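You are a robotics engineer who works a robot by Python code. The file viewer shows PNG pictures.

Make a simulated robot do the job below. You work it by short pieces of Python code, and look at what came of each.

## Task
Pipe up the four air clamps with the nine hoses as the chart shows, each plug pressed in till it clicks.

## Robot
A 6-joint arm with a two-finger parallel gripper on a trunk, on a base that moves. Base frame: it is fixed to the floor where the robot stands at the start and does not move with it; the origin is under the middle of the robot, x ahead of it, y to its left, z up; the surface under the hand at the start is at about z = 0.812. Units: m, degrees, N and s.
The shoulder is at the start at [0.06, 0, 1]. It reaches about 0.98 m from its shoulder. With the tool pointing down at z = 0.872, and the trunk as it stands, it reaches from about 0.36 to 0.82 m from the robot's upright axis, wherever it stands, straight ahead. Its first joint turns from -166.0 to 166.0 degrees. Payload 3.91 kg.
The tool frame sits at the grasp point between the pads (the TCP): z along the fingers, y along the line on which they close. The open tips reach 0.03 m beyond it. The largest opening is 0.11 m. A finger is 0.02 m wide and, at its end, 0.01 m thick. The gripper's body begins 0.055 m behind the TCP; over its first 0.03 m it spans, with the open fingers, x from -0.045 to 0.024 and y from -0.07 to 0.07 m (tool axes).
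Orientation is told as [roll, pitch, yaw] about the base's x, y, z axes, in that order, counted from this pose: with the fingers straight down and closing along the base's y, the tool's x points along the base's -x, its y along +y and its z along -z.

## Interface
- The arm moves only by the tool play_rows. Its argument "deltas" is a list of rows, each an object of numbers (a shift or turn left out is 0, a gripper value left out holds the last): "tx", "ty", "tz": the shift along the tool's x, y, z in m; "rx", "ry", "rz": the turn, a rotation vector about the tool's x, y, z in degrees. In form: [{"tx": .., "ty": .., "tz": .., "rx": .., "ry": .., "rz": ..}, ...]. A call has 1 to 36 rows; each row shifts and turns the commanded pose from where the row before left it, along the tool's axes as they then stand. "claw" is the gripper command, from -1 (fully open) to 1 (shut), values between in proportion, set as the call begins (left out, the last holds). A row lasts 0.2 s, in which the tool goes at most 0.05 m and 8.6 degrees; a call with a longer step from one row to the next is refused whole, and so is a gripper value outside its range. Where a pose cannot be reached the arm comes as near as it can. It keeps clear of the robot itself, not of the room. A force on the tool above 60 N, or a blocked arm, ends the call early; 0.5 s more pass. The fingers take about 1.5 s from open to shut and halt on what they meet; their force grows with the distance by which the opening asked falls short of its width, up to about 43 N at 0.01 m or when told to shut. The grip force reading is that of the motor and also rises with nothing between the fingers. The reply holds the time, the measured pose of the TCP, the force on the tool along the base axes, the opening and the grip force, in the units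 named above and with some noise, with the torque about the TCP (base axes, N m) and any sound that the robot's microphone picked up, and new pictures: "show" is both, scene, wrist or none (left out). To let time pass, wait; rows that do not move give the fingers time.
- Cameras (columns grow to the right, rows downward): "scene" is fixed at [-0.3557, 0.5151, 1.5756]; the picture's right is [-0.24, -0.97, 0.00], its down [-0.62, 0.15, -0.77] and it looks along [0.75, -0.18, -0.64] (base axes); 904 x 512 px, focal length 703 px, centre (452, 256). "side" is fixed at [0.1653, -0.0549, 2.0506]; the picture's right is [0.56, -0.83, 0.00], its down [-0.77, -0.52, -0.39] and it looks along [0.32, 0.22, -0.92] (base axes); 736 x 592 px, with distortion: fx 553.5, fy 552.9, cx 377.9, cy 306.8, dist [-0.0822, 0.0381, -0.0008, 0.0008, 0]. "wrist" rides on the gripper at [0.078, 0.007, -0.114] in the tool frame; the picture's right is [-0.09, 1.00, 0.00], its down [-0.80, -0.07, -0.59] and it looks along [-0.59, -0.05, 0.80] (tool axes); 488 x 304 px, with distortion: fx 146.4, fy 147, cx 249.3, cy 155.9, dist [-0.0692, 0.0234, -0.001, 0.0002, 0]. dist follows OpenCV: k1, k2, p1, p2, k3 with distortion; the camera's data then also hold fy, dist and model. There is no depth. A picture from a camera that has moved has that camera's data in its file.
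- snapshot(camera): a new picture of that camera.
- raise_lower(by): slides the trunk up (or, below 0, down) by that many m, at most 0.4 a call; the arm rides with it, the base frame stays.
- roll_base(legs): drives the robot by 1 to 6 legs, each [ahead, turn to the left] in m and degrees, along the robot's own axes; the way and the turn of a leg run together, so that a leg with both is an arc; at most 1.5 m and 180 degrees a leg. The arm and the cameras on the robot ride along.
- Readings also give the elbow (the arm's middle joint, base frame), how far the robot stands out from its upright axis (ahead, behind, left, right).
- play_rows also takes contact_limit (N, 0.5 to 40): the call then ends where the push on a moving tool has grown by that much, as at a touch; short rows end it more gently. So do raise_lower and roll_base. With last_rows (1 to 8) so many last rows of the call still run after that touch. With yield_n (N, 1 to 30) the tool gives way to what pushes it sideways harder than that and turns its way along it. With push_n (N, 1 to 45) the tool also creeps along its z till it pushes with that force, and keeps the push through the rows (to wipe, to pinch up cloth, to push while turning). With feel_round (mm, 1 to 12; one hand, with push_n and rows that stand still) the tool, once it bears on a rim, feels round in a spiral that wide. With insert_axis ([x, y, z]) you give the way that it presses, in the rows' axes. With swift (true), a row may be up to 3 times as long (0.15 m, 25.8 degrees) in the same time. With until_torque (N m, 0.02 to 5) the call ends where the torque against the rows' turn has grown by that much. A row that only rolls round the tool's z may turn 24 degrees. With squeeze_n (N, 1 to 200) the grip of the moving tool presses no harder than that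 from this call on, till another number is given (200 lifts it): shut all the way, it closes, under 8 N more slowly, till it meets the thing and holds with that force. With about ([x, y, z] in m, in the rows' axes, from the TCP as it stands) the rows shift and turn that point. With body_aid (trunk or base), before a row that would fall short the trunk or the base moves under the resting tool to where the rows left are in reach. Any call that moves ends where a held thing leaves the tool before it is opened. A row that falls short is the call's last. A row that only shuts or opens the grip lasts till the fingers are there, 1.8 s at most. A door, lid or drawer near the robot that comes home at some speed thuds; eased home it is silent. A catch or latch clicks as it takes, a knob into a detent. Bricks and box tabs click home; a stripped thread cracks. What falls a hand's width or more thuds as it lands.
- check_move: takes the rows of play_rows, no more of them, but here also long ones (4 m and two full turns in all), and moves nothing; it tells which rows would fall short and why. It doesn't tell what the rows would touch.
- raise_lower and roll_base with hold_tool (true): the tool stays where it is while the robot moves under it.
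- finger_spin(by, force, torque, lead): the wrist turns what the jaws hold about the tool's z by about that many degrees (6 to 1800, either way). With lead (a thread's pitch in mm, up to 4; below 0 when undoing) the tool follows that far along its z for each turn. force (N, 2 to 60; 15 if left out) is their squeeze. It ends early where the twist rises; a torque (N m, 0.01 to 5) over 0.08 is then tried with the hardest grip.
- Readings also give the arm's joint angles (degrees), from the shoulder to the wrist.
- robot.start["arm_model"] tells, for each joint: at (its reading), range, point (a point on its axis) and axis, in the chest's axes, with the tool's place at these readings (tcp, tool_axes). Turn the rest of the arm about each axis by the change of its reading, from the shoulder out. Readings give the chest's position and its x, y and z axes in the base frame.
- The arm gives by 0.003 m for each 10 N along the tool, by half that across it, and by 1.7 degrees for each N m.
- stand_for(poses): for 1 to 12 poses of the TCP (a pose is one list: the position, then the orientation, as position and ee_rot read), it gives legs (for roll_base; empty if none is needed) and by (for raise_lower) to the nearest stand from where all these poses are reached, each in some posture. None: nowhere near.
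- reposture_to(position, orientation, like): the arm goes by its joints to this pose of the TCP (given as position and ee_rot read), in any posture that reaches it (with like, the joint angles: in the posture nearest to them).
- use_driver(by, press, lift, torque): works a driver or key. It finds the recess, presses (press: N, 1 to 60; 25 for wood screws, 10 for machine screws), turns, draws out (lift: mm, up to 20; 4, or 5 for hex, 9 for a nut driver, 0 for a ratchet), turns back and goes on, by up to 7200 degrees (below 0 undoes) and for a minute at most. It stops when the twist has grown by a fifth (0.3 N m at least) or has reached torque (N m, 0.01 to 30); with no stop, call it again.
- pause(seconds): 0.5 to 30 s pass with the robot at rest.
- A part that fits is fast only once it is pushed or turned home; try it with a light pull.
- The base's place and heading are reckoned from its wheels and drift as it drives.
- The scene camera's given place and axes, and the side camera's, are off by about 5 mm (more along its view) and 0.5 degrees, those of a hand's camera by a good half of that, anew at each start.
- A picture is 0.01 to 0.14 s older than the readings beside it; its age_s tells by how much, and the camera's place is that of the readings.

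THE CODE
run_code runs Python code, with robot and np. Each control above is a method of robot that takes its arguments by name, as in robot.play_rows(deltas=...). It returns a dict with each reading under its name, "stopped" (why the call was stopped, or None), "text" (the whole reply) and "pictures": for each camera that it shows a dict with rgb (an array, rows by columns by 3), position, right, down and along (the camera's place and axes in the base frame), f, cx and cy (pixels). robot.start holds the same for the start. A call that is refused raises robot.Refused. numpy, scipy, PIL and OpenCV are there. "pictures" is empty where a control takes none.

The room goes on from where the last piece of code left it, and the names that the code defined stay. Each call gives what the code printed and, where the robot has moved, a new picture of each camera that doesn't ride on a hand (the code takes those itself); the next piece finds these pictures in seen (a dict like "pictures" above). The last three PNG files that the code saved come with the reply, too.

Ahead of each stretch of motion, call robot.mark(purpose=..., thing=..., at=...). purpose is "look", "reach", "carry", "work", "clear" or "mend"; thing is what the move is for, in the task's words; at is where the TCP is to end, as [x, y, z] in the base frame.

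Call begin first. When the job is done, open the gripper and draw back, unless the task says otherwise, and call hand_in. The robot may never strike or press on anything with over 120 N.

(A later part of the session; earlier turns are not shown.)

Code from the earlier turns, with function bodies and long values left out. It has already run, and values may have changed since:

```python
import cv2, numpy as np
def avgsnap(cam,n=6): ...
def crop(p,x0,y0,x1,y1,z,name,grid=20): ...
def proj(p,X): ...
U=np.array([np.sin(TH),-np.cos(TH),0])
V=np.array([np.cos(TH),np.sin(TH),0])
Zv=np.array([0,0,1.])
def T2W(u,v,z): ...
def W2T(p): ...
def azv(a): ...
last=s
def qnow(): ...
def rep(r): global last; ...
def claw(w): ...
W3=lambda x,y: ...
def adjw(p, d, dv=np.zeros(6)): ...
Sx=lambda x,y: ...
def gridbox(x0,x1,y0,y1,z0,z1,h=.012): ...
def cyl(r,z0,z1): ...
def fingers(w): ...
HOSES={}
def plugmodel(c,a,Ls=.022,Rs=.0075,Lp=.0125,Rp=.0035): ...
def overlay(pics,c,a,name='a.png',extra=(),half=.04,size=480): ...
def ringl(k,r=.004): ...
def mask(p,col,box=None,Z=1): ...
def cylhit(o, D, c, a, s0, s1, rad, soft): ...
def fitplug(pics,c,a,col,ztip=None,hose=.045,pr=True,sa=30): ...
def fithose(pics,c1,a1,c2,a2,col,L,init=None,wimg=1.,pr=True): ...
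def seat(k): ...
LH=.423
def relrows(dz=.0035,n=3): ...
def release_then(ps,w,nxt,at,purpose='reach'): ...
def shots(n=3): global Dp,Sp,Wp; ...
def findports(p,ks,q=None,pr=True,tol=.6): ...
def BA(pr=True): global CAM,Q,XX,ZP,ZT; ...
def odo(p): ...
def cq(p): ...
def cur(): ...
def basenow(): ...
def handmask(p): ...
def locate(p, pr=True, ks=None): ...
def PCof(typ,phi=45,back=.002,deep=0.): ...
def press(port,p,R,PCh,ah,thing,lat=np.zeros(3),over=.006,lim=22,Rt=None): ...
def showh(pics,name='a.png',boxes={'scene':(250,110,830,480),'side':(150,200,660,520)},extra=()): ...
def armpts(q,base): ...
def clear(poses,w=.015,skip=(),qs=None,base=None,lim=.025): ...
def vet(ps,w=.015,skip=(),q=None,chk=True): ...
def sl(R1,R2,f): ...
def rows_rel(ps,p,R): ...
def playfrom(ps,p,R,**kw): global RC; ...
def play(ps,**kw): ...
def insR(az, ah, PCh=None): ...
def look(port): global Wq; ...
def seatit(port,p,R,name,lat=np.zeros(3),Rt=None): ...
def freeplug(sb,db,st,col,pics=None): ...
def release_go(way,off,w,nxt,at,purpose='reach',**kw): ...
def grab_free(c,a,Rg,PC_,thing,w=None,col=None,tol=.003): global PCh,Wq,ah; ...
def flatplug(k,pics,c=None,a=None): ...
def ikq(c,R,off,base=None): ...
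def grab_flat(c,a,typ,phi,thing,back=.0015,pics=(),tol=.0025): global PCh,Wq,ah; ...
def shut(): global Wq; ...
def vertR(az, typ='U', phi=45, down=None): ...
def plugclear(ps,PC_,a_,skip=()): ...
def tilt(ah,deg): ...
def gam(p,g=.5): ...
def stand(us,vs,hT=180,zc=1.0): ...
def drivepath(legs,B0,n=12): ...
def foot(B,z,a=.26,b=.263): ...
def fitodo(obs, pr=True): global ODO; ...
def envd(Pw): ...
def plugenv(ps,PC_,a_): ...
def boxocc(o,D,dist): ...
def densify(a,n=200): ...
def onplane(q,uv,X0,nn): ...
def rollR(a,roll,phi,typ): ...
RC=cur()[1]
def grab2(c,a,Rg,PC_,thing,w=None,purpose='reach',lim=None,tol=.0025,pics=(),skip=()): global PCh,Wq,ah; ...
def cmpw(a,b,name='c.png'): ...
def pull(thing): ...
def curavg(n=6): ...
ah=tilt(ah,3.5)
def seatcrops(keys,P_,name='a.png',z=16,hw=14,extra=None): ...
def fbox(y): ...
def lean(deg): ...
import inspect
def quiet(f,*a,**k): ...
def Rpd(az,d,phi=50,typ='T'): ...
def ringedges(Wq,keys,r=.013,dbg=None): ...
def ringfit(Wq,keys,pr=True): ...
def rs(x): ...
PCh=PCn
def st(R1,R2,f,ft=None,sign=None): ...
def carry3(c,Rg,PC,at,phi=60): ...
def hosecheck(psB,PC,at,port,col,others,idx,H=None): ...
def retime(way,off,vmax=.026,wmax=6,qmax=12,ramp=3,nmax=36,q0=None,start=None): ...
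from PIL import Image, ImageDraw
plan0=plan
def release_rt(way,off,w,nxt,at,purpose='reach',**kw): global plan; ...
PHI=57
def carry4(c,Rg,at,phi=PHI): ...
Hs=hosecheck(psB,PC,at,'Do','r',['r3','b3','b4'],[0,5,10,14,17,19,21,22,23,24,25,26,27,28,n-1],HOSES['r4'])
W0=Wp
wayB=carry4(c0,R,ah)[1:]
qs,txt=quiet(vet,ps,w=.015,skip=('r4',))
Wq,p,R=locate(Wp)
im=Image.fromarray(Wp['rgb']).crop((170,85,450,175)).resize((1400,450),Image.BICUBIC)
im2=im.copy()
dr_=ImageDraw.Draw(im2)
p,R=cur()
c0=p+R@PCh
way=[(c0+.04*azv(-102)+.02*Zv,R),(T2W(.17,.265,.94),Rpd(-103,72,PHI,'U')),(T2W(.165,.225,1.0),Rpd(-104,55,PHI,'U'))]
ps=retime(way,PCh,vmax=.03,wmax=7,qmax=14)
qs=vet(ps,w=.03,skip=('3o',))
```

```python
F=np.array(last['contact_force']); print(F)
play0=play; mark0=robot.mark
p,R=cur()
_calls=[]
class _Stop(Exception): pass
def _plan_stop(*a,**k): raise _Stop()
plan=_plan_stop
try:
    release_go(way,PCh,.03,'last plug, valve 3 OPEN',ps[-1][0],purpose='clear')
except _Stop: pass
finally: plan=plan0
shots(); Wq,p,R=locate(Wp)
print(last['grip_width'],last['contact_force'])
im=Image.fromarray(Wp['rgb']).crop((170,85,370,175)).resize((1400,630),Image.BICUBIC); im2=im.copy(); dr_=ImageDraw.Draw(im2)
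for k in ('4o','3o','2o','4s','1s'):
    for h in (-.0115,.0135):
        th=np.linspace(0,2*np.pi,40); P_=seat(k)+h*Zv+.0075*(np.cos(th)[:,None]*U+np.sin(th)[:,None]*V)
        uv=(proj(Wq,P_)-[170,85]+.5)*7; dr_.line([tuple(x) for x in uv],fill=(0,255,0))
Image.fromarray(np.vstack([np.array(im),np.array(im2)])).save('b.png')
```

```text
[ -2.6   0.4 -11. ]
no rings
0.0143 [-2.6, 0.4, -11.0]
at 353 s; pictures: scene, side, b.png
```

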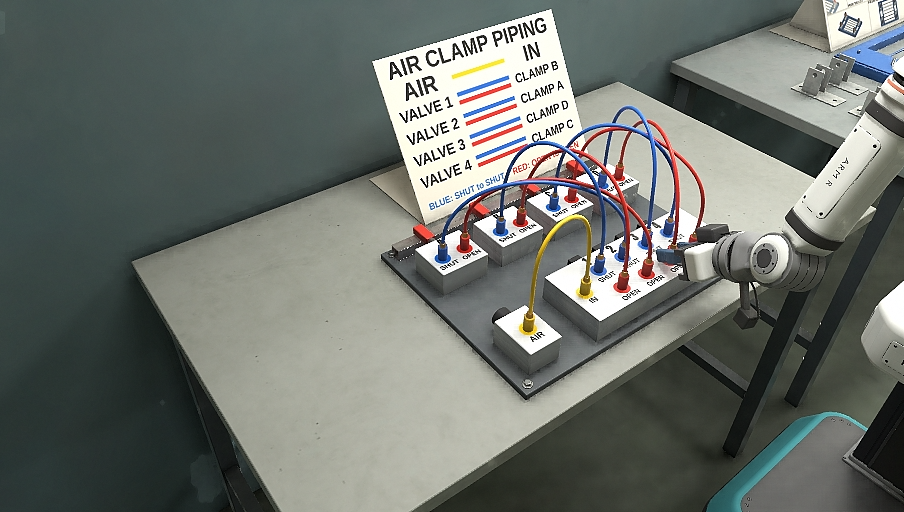

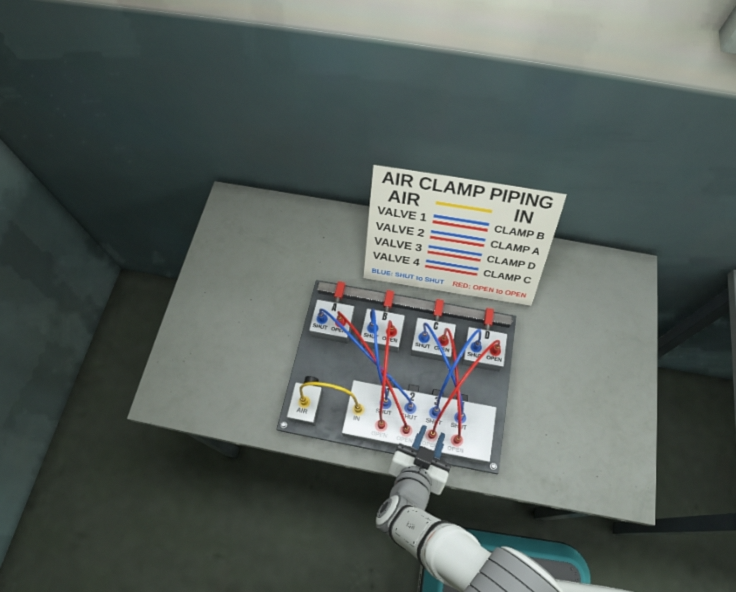

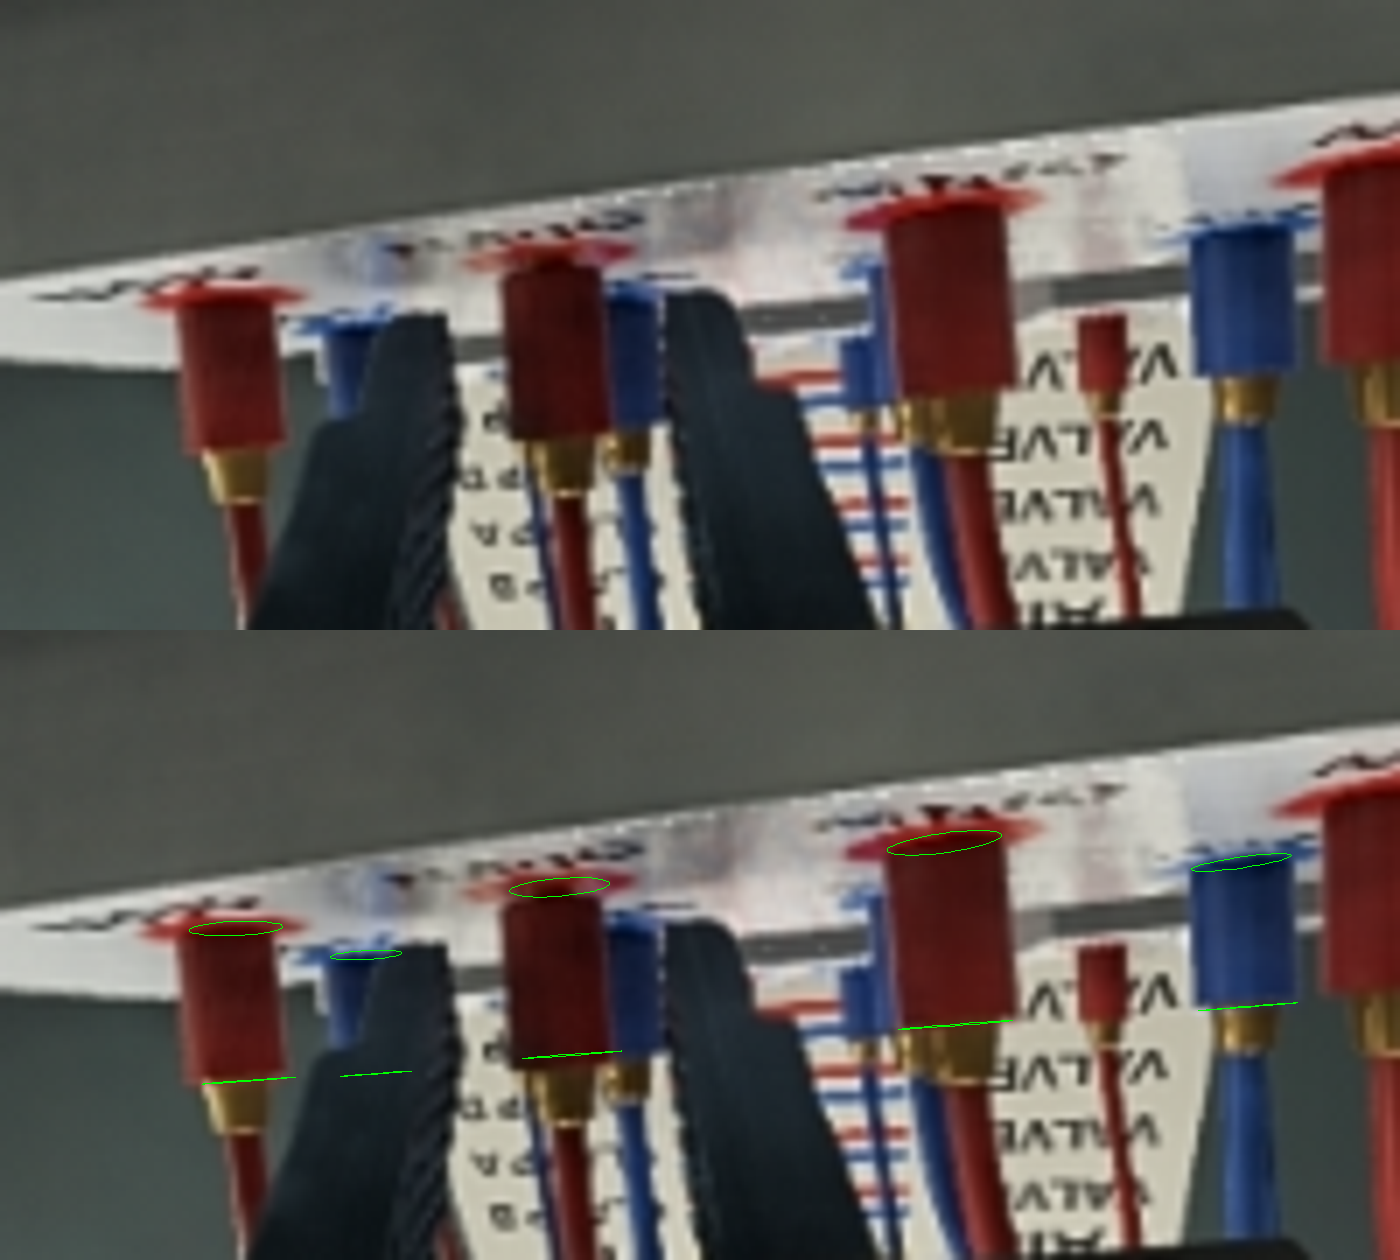

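```python
from PIL import ImageOps
def avgpic(cam,n=6):
    L=[robot.snapshot(camera=cam) for i in range(n)]
    P_=dict(L[-1]['pictures'][cam]); P_['rgb']=np.mean([x['pictures'][cam]['rgb'].astype(float) for x in L],0).astype(np.uint8); return P_
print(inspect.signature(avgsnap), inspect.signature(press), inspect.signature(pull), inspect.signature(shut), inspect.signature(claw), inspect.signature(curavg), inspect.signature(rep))
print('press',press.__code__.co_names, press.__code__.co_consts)
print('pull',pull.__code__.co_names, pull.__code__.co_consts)
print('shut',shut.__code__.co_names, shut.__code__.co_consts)
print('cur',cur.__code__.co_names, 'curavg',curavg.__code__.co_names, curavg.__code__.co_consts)
g=(255*(Wp['rgb']/255.)**.6).astype(np.uint8); P_=dict(Wp); P_['rgb']=g
crop(P_,185,105,325,160,10,'a.png',10)
crop(Sp,635,232,705,287,18,'b.png',10)
crop(Dp,395,412,470,455,18,'c.png',10)
```

```text
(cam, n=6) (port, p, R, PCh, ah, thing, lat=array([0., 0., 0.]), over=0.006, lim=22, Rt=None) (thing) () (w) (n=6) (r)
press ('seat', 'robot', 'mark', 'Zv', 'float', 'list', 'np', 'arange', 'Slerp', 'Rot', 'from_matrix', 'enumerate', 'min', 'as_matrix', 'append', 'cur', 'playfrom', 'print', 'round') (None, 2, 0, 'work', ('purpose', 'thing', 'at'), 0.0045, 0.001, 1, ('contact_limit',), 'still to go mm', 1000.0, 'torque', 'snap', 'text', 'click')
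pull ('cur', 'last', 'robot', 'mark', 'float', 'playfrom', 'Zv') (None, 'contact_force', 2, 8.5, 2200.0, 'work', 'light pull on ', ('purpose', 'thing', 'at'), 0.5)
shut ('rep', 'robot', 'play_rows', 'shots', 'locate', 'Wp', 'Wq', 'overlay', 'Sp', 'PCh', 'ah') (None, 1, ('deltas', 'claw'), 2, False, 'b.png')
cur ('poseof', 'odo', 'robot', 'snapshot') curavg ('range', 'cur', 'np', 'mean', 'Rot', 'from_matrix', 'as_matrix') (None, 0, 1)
at 353 s; pictures: a.png, b.png, c.png
```

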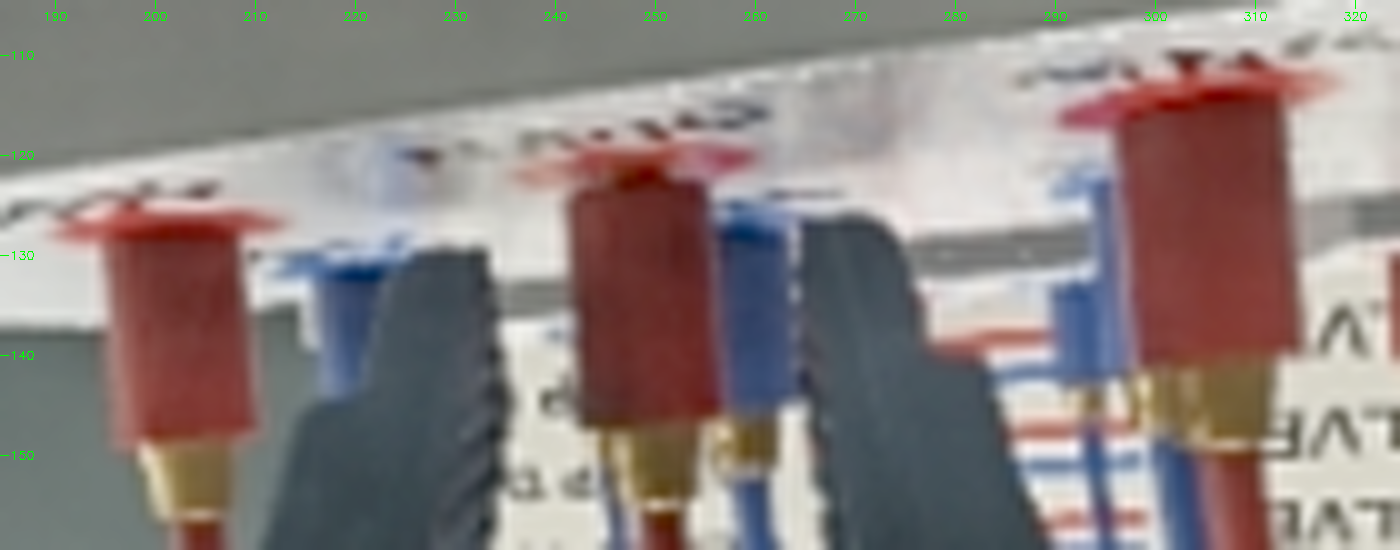

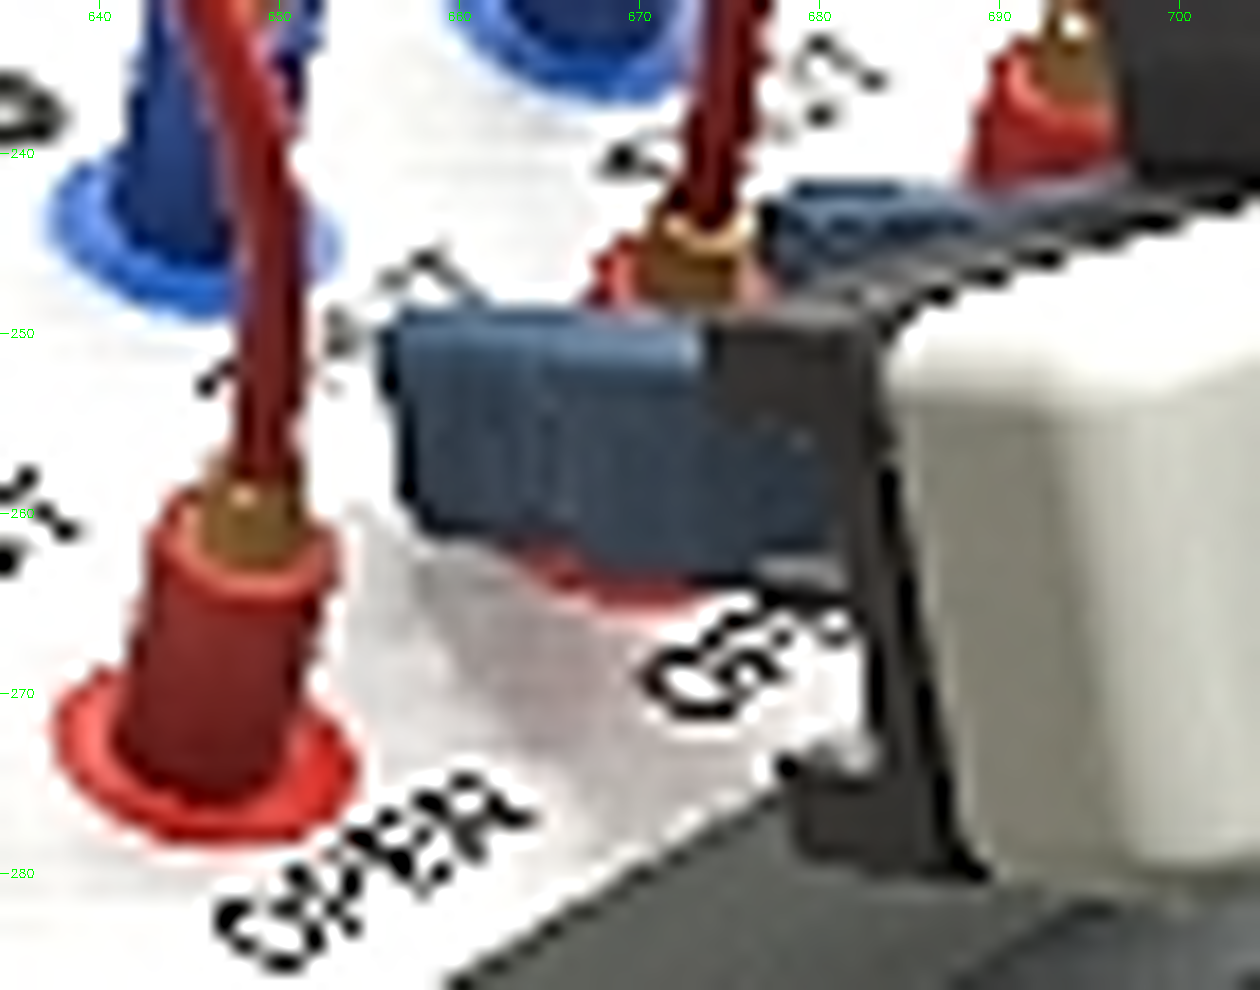

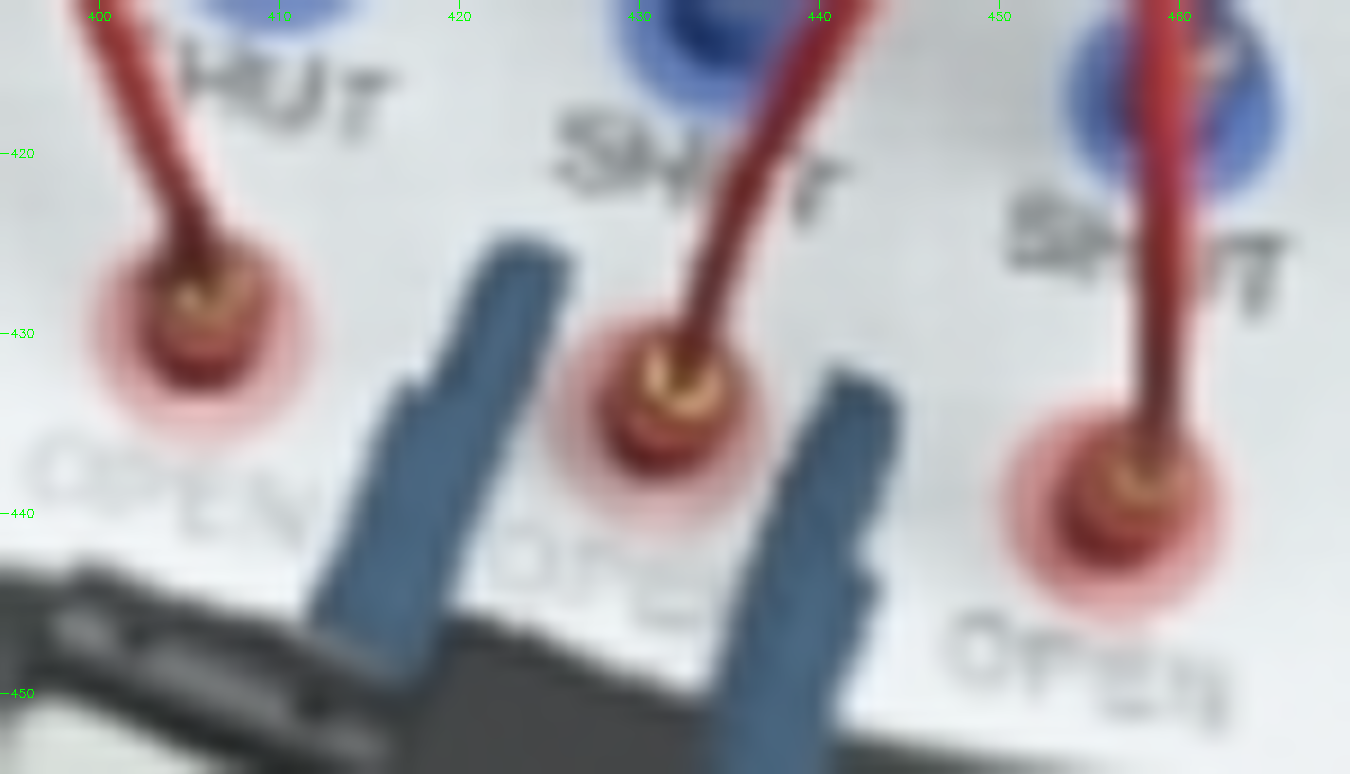

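```python
def cmpseat(keys,box,z,name):
    global Wq
    shots(); Wq,p_,R_=locate(Wp,pr=False)
    x0,y0,x1,y1=box
    g=(255*(Wp['rgb']/255.)**.7).astype(np.uint8)
    im=Image.fromarray(g).crop(box).resize(((x1-x0)*z,(y1-y0)*z),Image.BICUBIC); im2=im.copy(); dr_=ImageDraw.Draw(im2)
    for k in keys:
        for h in (-.0115,.0135):
            th=np.linspace(0,2*np.pi,40); P_=seat(k)+h*Zv+.0075*(np.cos(th)[:,None]*U+np.sin(th)[:,None]*V)
            uv=(proj(Wq,P_)-[x0,y0]+.5)*z; dr_.line([tuple(x) for x in uv],fill=(0,255,0))
    Image.fromarray(np.vstack([np.array(im),np.array(im2)])).save(name)
p,R=curavg(); print(W2T(p), W2T(p+R@PCh), R@ah)
robot.mark(purpose='mend',thing='press the red plug at valve 3 OPEN home again',at=[float(x) for x in p-.002*Zv])
rep(robot.play_rows(deltas=[{}],claw=1))
p,R=curavg()
dn=R.T@(-Zv)
rows=[dict(tx=float(dn[0]*s),ty=float(dn[1]*s),tz=float(dn[2]*s)) for s in (.002,.002,.002,.0015,.0)]
rep(robot.play_rows(deltas=rows,contact_limit=22))
p2,R2=curavg(); print('moved',np.round((p2+R2@PCh-p-R@PCh)*1e3,1),'torque',last.get('contact_torque'), [k for k in last.keys()])
cmpseat(('4o','3o','2o','4s','1s'),(185,105,325,160),10,'a.png')
```

```text
[0.1825 0.3316 0.8874] [0.1865 0.3505 0.8713] [ 0.0027  0.0011 -1.    ]
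stop: None | t 353.8 | tcp(T) [0.1824 0.3315 0.8873] rpy [  0.  -56.7  10.9] | F [-0.1, -0.3, 0.9] | w 0.0149 43.5 | q [ 31.7  27.1 134.3 -94.5  53.1 157.6] zc 1.0
   ['mean force: [-0.06, -0.06, -0.03]', "joints allow a turn about the tool's z of: [10.0, -330.0]"]
stop: None | t 355.0 | tcp(T) [0.1828 0.3318 0.8853] rpy [  0.2 -57.3  10.8] | F [-0.6, -1.6, 17.3] | w 0.0149 43.1 | q [ 31.5  27.8 134.3 -95.4  53.6 159. ] zc 1.0013
   ["joints allow a turn about the tool's z of: [10.0, -330.0]"]
moved [ 0.5 -0.1 -1.8] torque None ['stopped', 'text', 'clock', 'position', 'ee_rot', 'contact_force', 'torque', 'grip_width', 'grasp_force', 'joint angles', 'elbow', "joints allow a turn about the tool's z of", 'trunk travel left (down, up)', 'robot x, y, heading', 'stands out', 'chest position', 'chest axes', 'pictures']
at 355 s; pictures: scene, side, a.png
```

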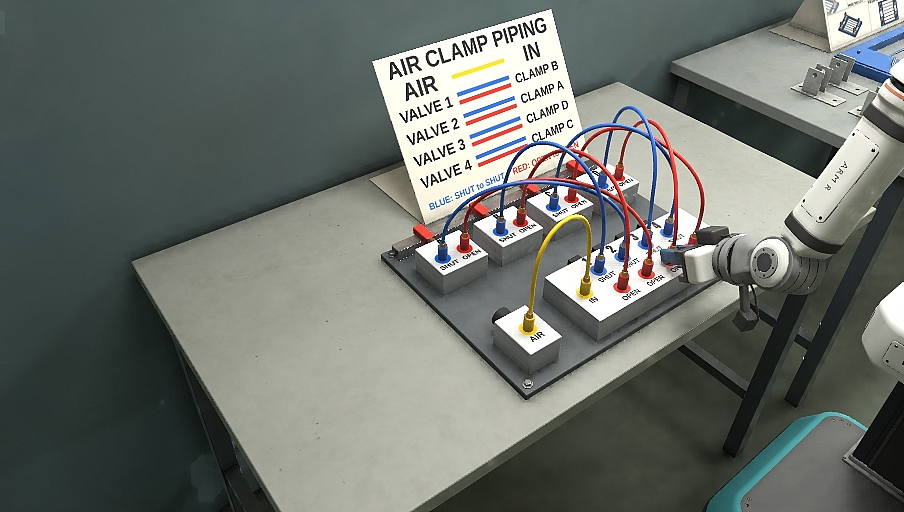

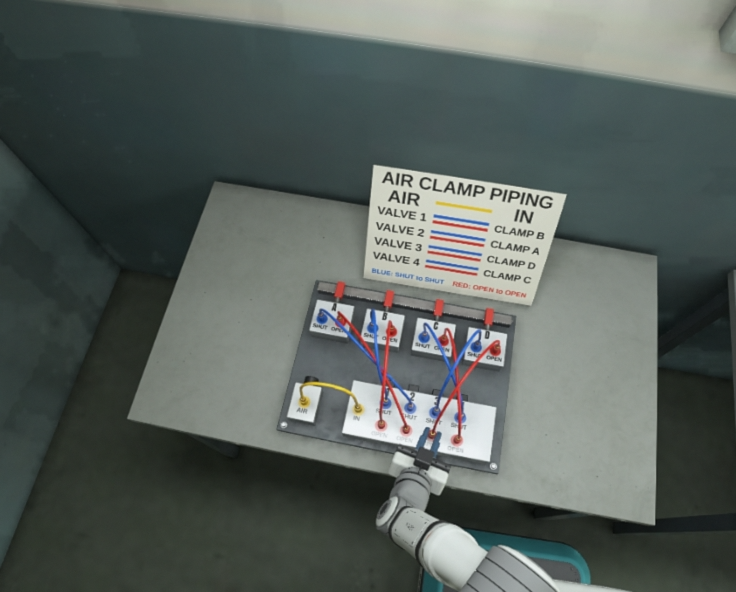

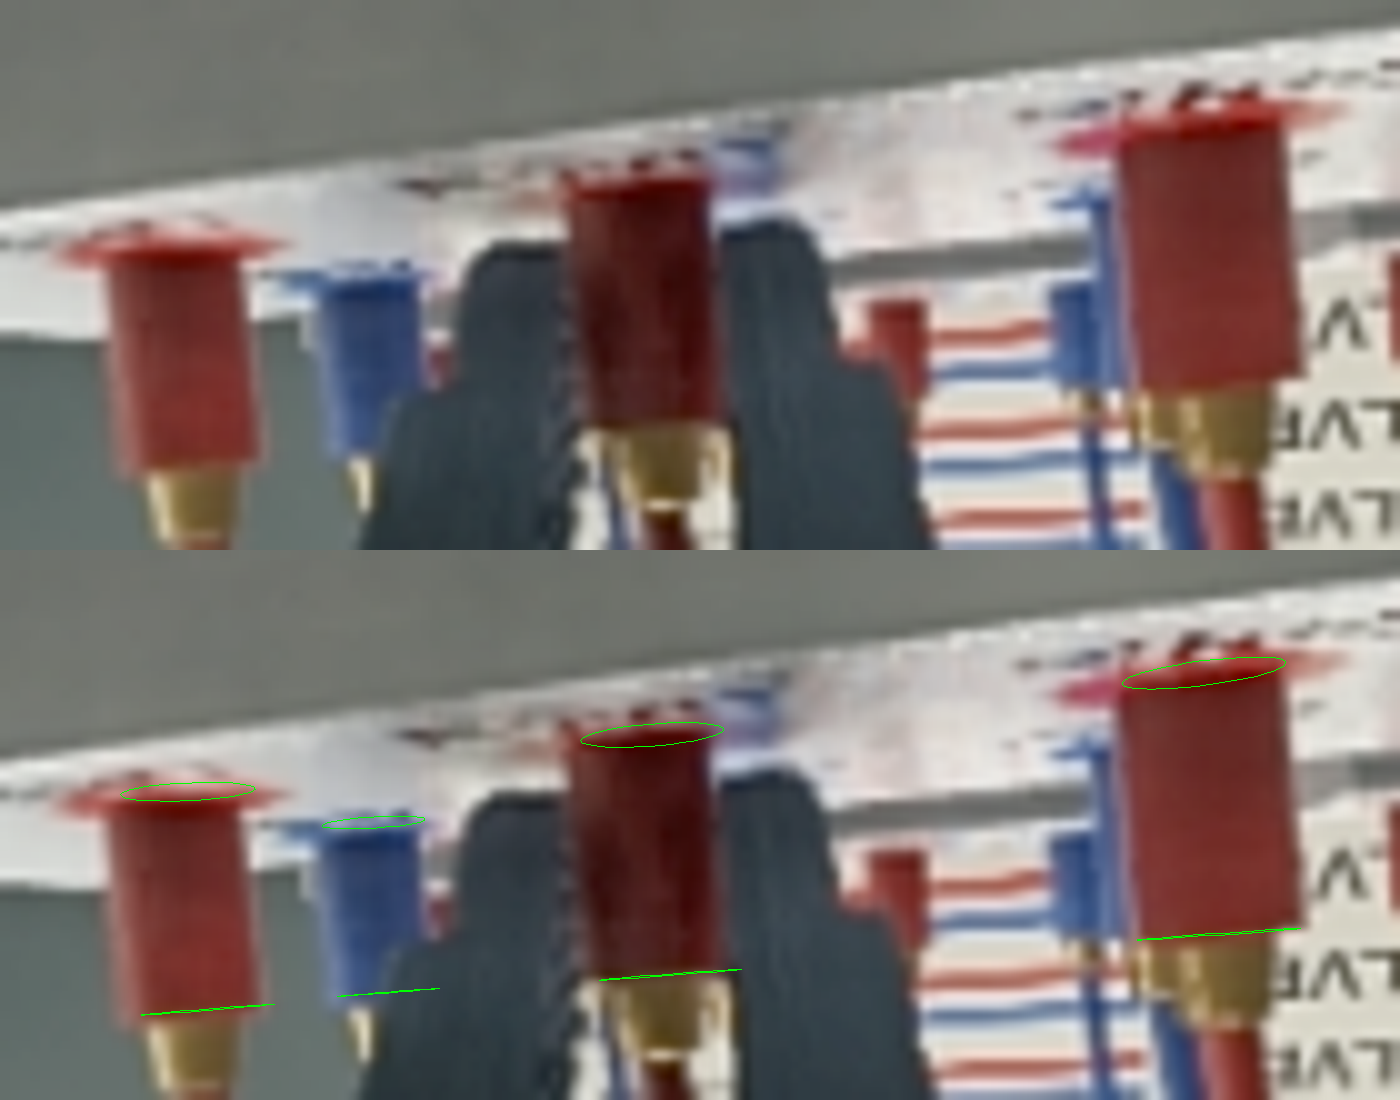

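```python
p,R=curavg()
robot.mark(purpose='work',thing='light pull on the red plug at valve 3 OPEN',at=[float(x) for x in p])
up=R.T@Zv
rows=[dict(tx=float(up[0]*s),ty=float(up[1]*s),tz=float(up[2]*s)) for s in (.004,.0033,0,0,0)]
rep(robot.play_rows(deltas=rows))
p2,R2=curavg(); print('moved',np.round((p2+R2@PCh-p-R@PCh)*1e3,1),last['torque'])
cmpseat(('4o','3o','2o','4s','1s'),(185,105,325,160),10,'a.png')
```

```text
stop: None | t 356.1 | tcp(T) [0.1819 0.3332 0.8857] rpy [ -0.  -56.2  11.2] | F [-3.0, 1.0, 0.1] | w 0.0149 42.5 | q [ 31.9  27.1 134.4 -94.7  52.5 157.7] zc 1.0006
   ['mean force: [-2.61, 0.92, 0.04]', "joints allow a turn about the tool's z of: [10.0, -330.0]"]
moved [0.7 1.3 0. ] [-0.02, 0.21, 0.04]
at 356 s; pictures: scene, side, a.png
```

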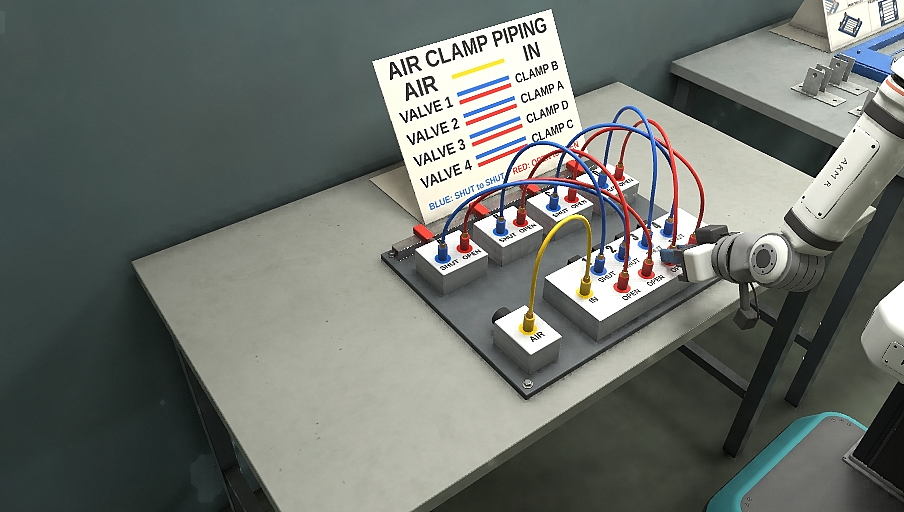

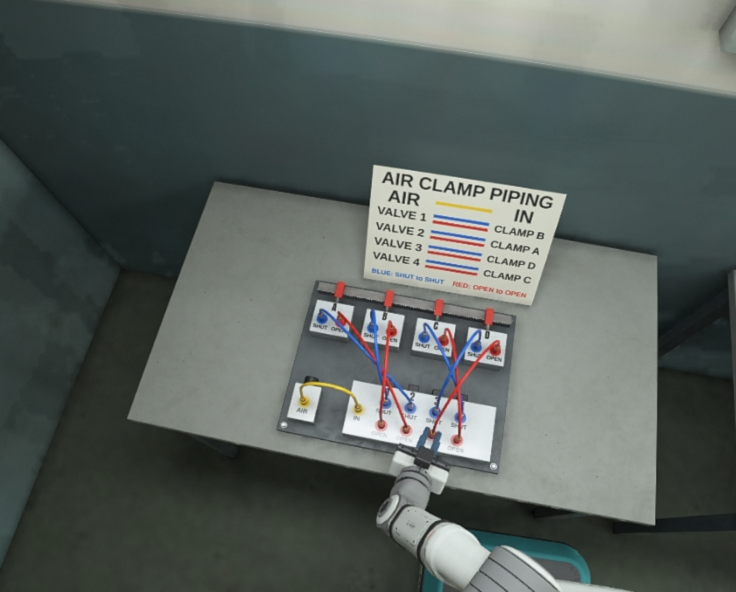

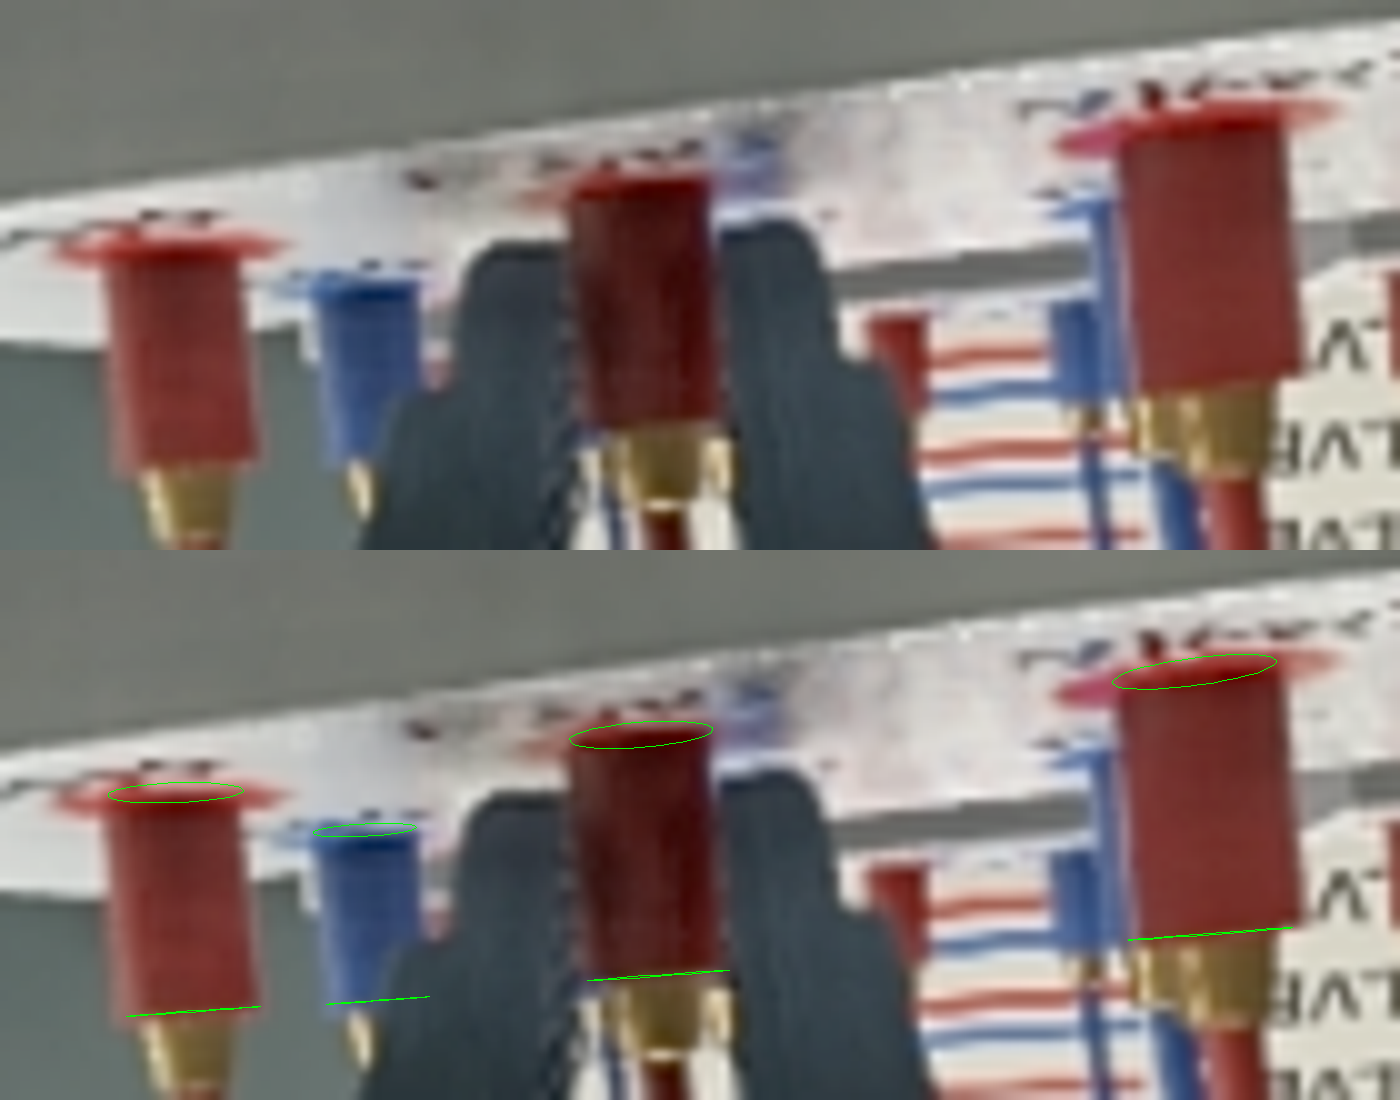

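```python
p,R=curavg()
up=R.T@(Zv*.0024+RC.T@np.array([-2.6,.9,0])/5000 if False else Zv*.0024)
rows=[dict(tx=float(up[0]*s),ty=float(up[1]*s),tz=float(up[2]*s)) for s in (1,0,0,0)]
rep(robot.play_rows(deltas=rows))
p2,R2=curavg(); print('moved',np.round((p2+R2@PCh-p-R@PCh)*1e3,1),last['torque'])
cmpseat(('4o','3o','2o','4s','1s'),(185,105,325,160),10,'a.png')
```

```text
stop: None | t 357.0 | tcp(T) [0.1822 0.333  0.8853] rpy [  0.1 -55.9  11.1] | F [-2.1, -0.2, -4.3] | w 0.0149 43.3 | q [ 32.   26.9 134.3 -94.5  52.2 157.2] zc 1.0006
   ['mean force: [-3.2, 0.71, -4.21]', "joints allow a turn about the tool's z of: [10.0, -330.0]"]
moved [-0.2 -0.4 -0.5] [0.01, 0.33, 0.01]
at 357 s; pictures: scene, side, a.png
```

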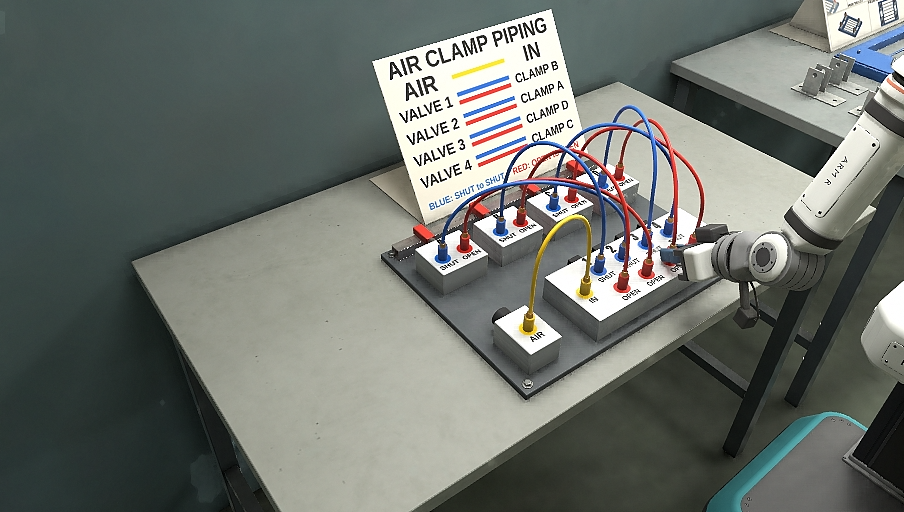

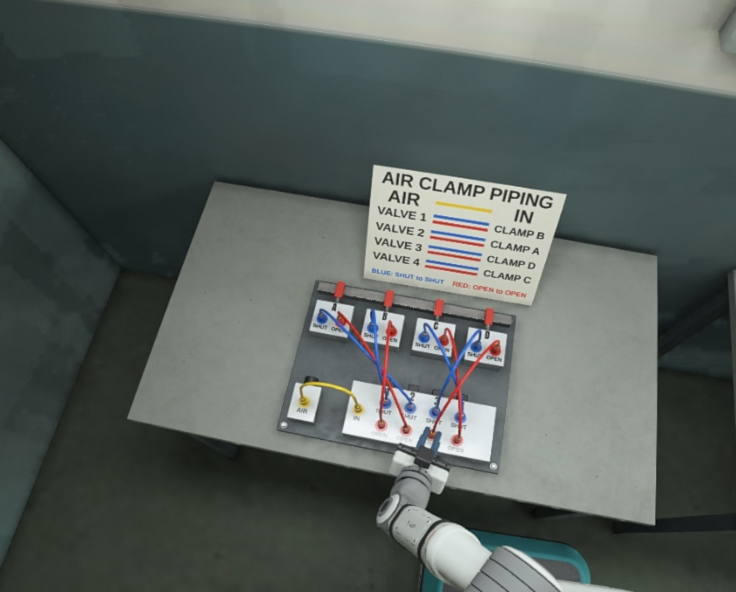

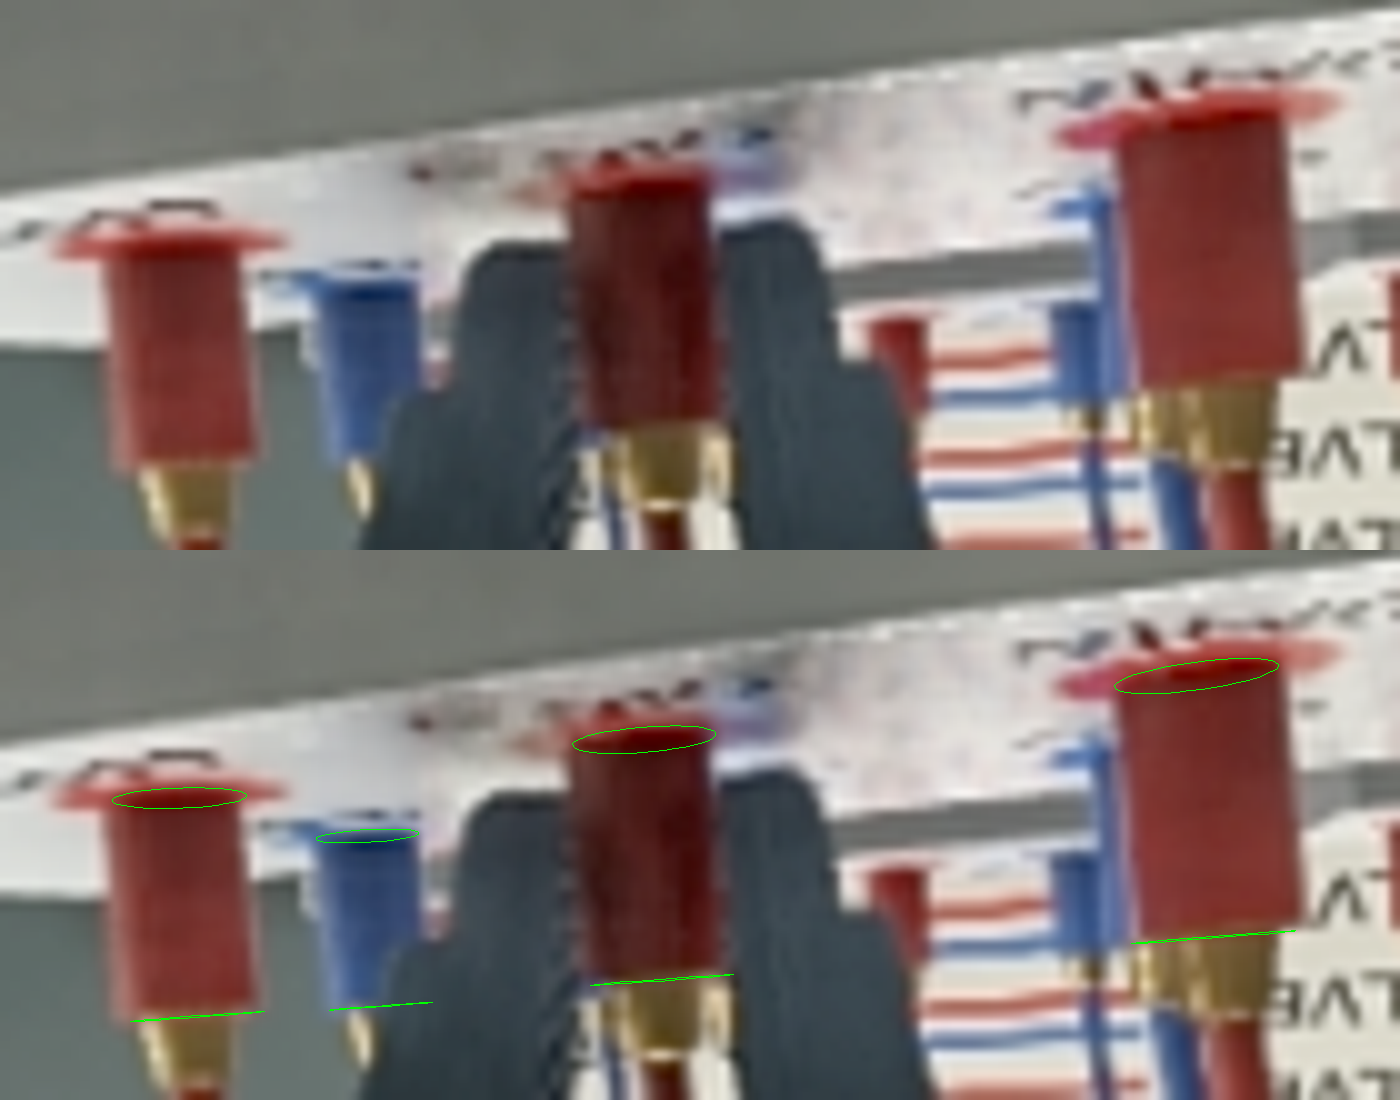

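```python
Sa=avgsnap('scene',10); Wa=avgsnap('wrist',10)
print(type(Sa))
Sa=Sa if isinstance(Sa,dict) else Sa[0]
def strip(P_,k,hs=np.arange(-.022,.036,.00025),ls=np.arange(-.014,.014,.00025),dz=0):
    s=seat(k); tc=P_['position']-s; tc[2]=0; tc/=np.linalg.norm(tc); e=np.cross(Zv,tc)
    G=s+hs[::-1,None,None]*Zv+ls[None,:,None]*e
    uv=proj(P_,G.reshape(-1,3)).reshape(len(hs),len(ls),2)
    import cv2
    return cv2.remap(P_['rgb'],uv[...,0].astype(np.float32),uv[...,1].astype(np.float32),cv2.INTER_CUBIC)
keys=['AIR','IN','As','Ao','Bs','Bo','Cs','Co','Ds','Do','1s','2s','3s','4s','1o','2o','4o']
Sq=cq(Sa)
def sheet(P_,keys,name,lines=(-.0115,.0135),z=1.4):
    ims=[]
    for k in keys:
        im=Image.fromarray(strip(P_,k)); im=im.resize((int(im.width*z),int(im.height*z)),Image.BICUBIC); d_=ImageDraw.Draw(im)
        for h in lines:
            y=(.036-h)/.00025*z; d_.line([(0,y),(18,y)],fill=(0,255,0)); d_.line([(im.width-18,y),(im.width,y)],fill=(0,255,0))
        d_.text((2,2),k,fill=(255,0,255)); ims.append(np.array(im))
    n=9; rows=[]
    for i in range(0,len(ims),n):
        r=ims[i:i+n]; r+=[np.zeros_like(ims[0])]*(n-len(r)); rows.append(np.hstack(r))
    Image.fromarray(np.vstack(rows)).save(name)
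sheet(Sq,keys,'a.png')
Wq,p,R=locate(Wp,pr=False); Wq=dict(Wq); Wq['rgb']=(255*((Wa['rgb'] if isinstance(Wa,dict) else Wa[0]['rgb'])/255.)**.7).astype(np.uint8)
sheet(Wq,keys+['3o'],'b.png')
```

```text
<class 'dict'>
at 357 s; pictures: a.png, b.png
```

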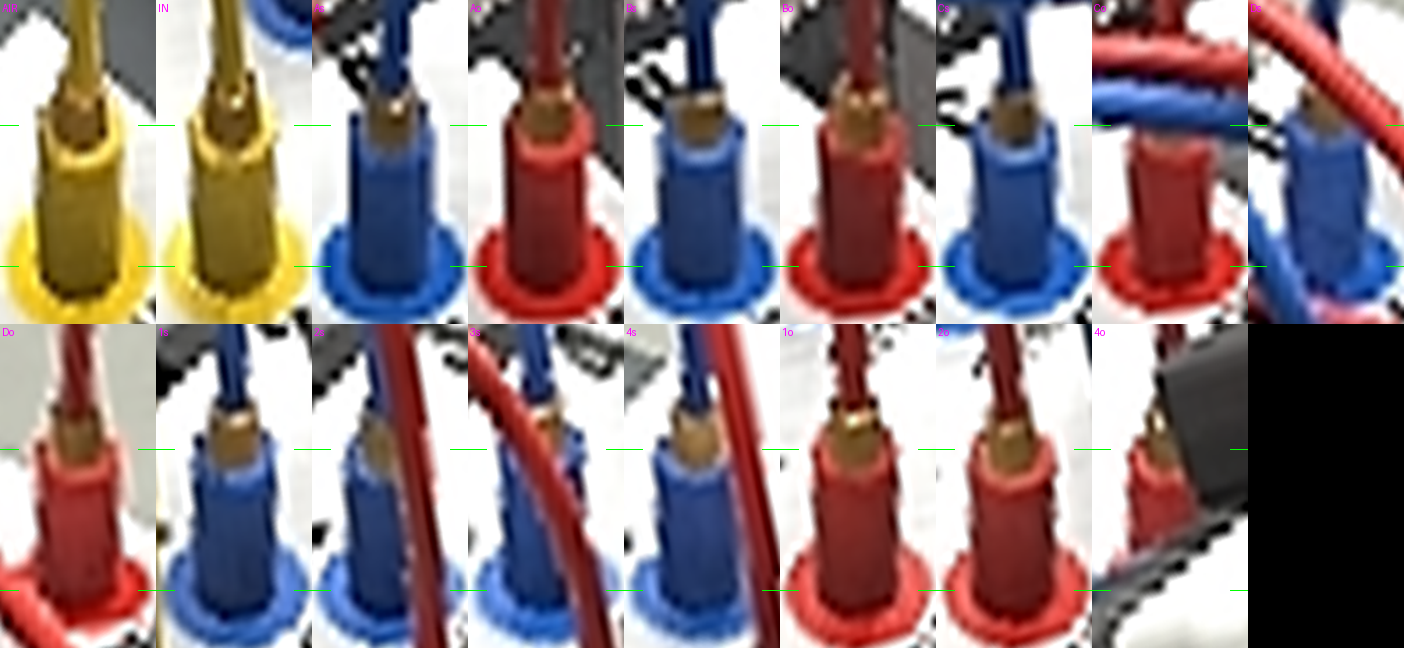

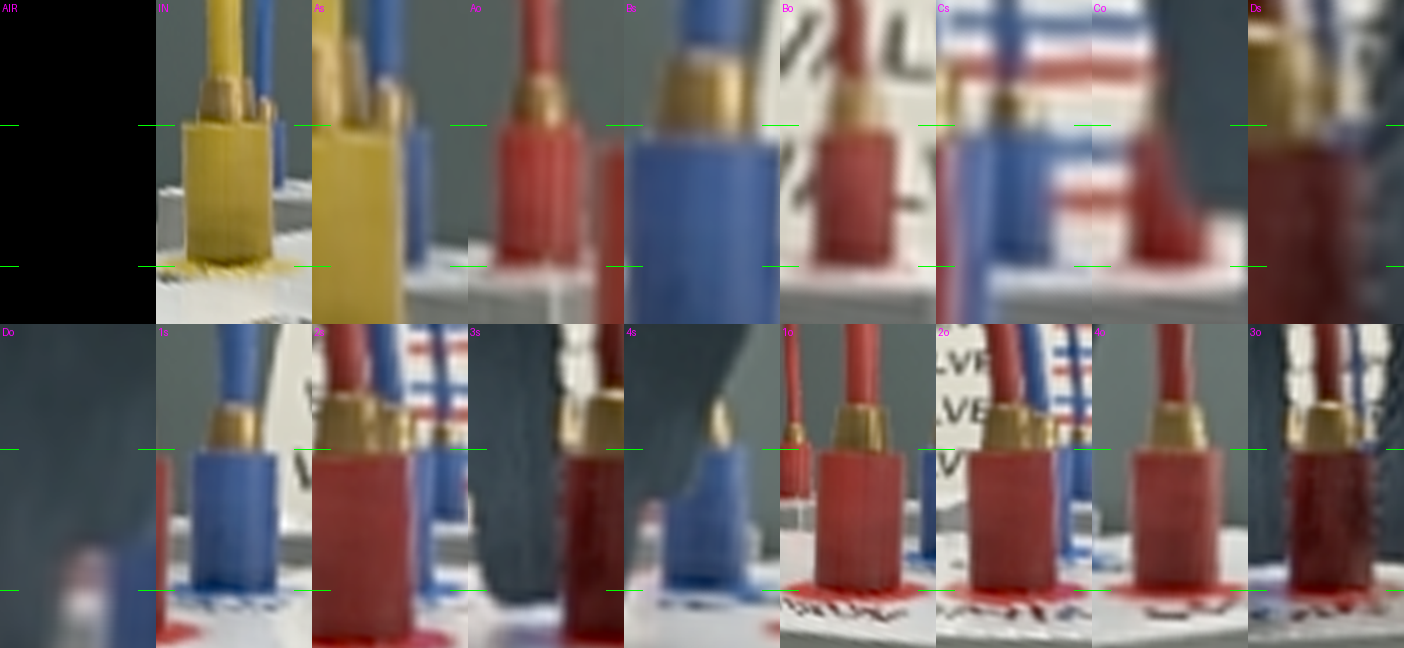

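```python
p,R=curavg()
robot.mark(purpose='work',thing='press the red plug at valve 3 OPEN home',at=[float(x) for x in p])
up=R.T@Zv
def vrows(L): return [dict(tx=float(up[0]*s),ty=float(up[1]*s),tz=float(up[2]*s)) for s in L]
rep(robot.play_rows(deltas=vrows((-.004,-.004,0,0))))
Fz=last['contact_force'][2]
robot.mark(purpose='clear',thing='let go of the seated plug',at=[float(x) for x in p])
rep(robot.play_rows(deltas=vrows((Fz/2600,))))
rep(robot.play_rows(deltas=[{}],claw=claw(.03)))
cmpseat(('4o','3o','2o','4s','1s','3s'),(185,105,325,160),10,'a.png')
```

```text
stop: None | t 357.9 | tcp(T) [0.1828 0.3333 0.8857] rpy [  0.2 -56.9  10.9] | F [-6.0, 0.2, 9.6] | w 0.0149 42.7 | q [ 31.7  27.6 134.4 -95.3  53.2 158.7] zc 1.0006
   ['mean force: [-4.63, -0.35, 10.0]', "joints allow a turn about the tool's z of: [10.0, -330.0]"]
stop: None | t 358.3 | tcp(T) [0.1827 0.333  0.8852] rpy [ -0.  -56.6  11.2] | F [-3.8, 1.5, 0.1] | w 0.0149 43.2 | q [ 31.8  27.3 134.4 -95.   52.8 158.1] zc 1.0005
   ["joints allow a turn about the tool's z of: [10.0, -330.0]"]
stop: None | t 359.3 | tcp(T) [0.1827 0.3332 0.8851] rpy [  0.  -56.5  11.2] | F [-0.4, 0.1, -0.6] | w 0.0305 0.1 | q [ 31.8  27.3 134.4 -95.   52.8 158.1] zc 1.0006
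   ['mean force: [0.05, 0.16, 0.08]', "joints allow a turn about the tool's z of: [10.0, -330.0]"]
at 359 s; pictures: scene, side, a.png
```

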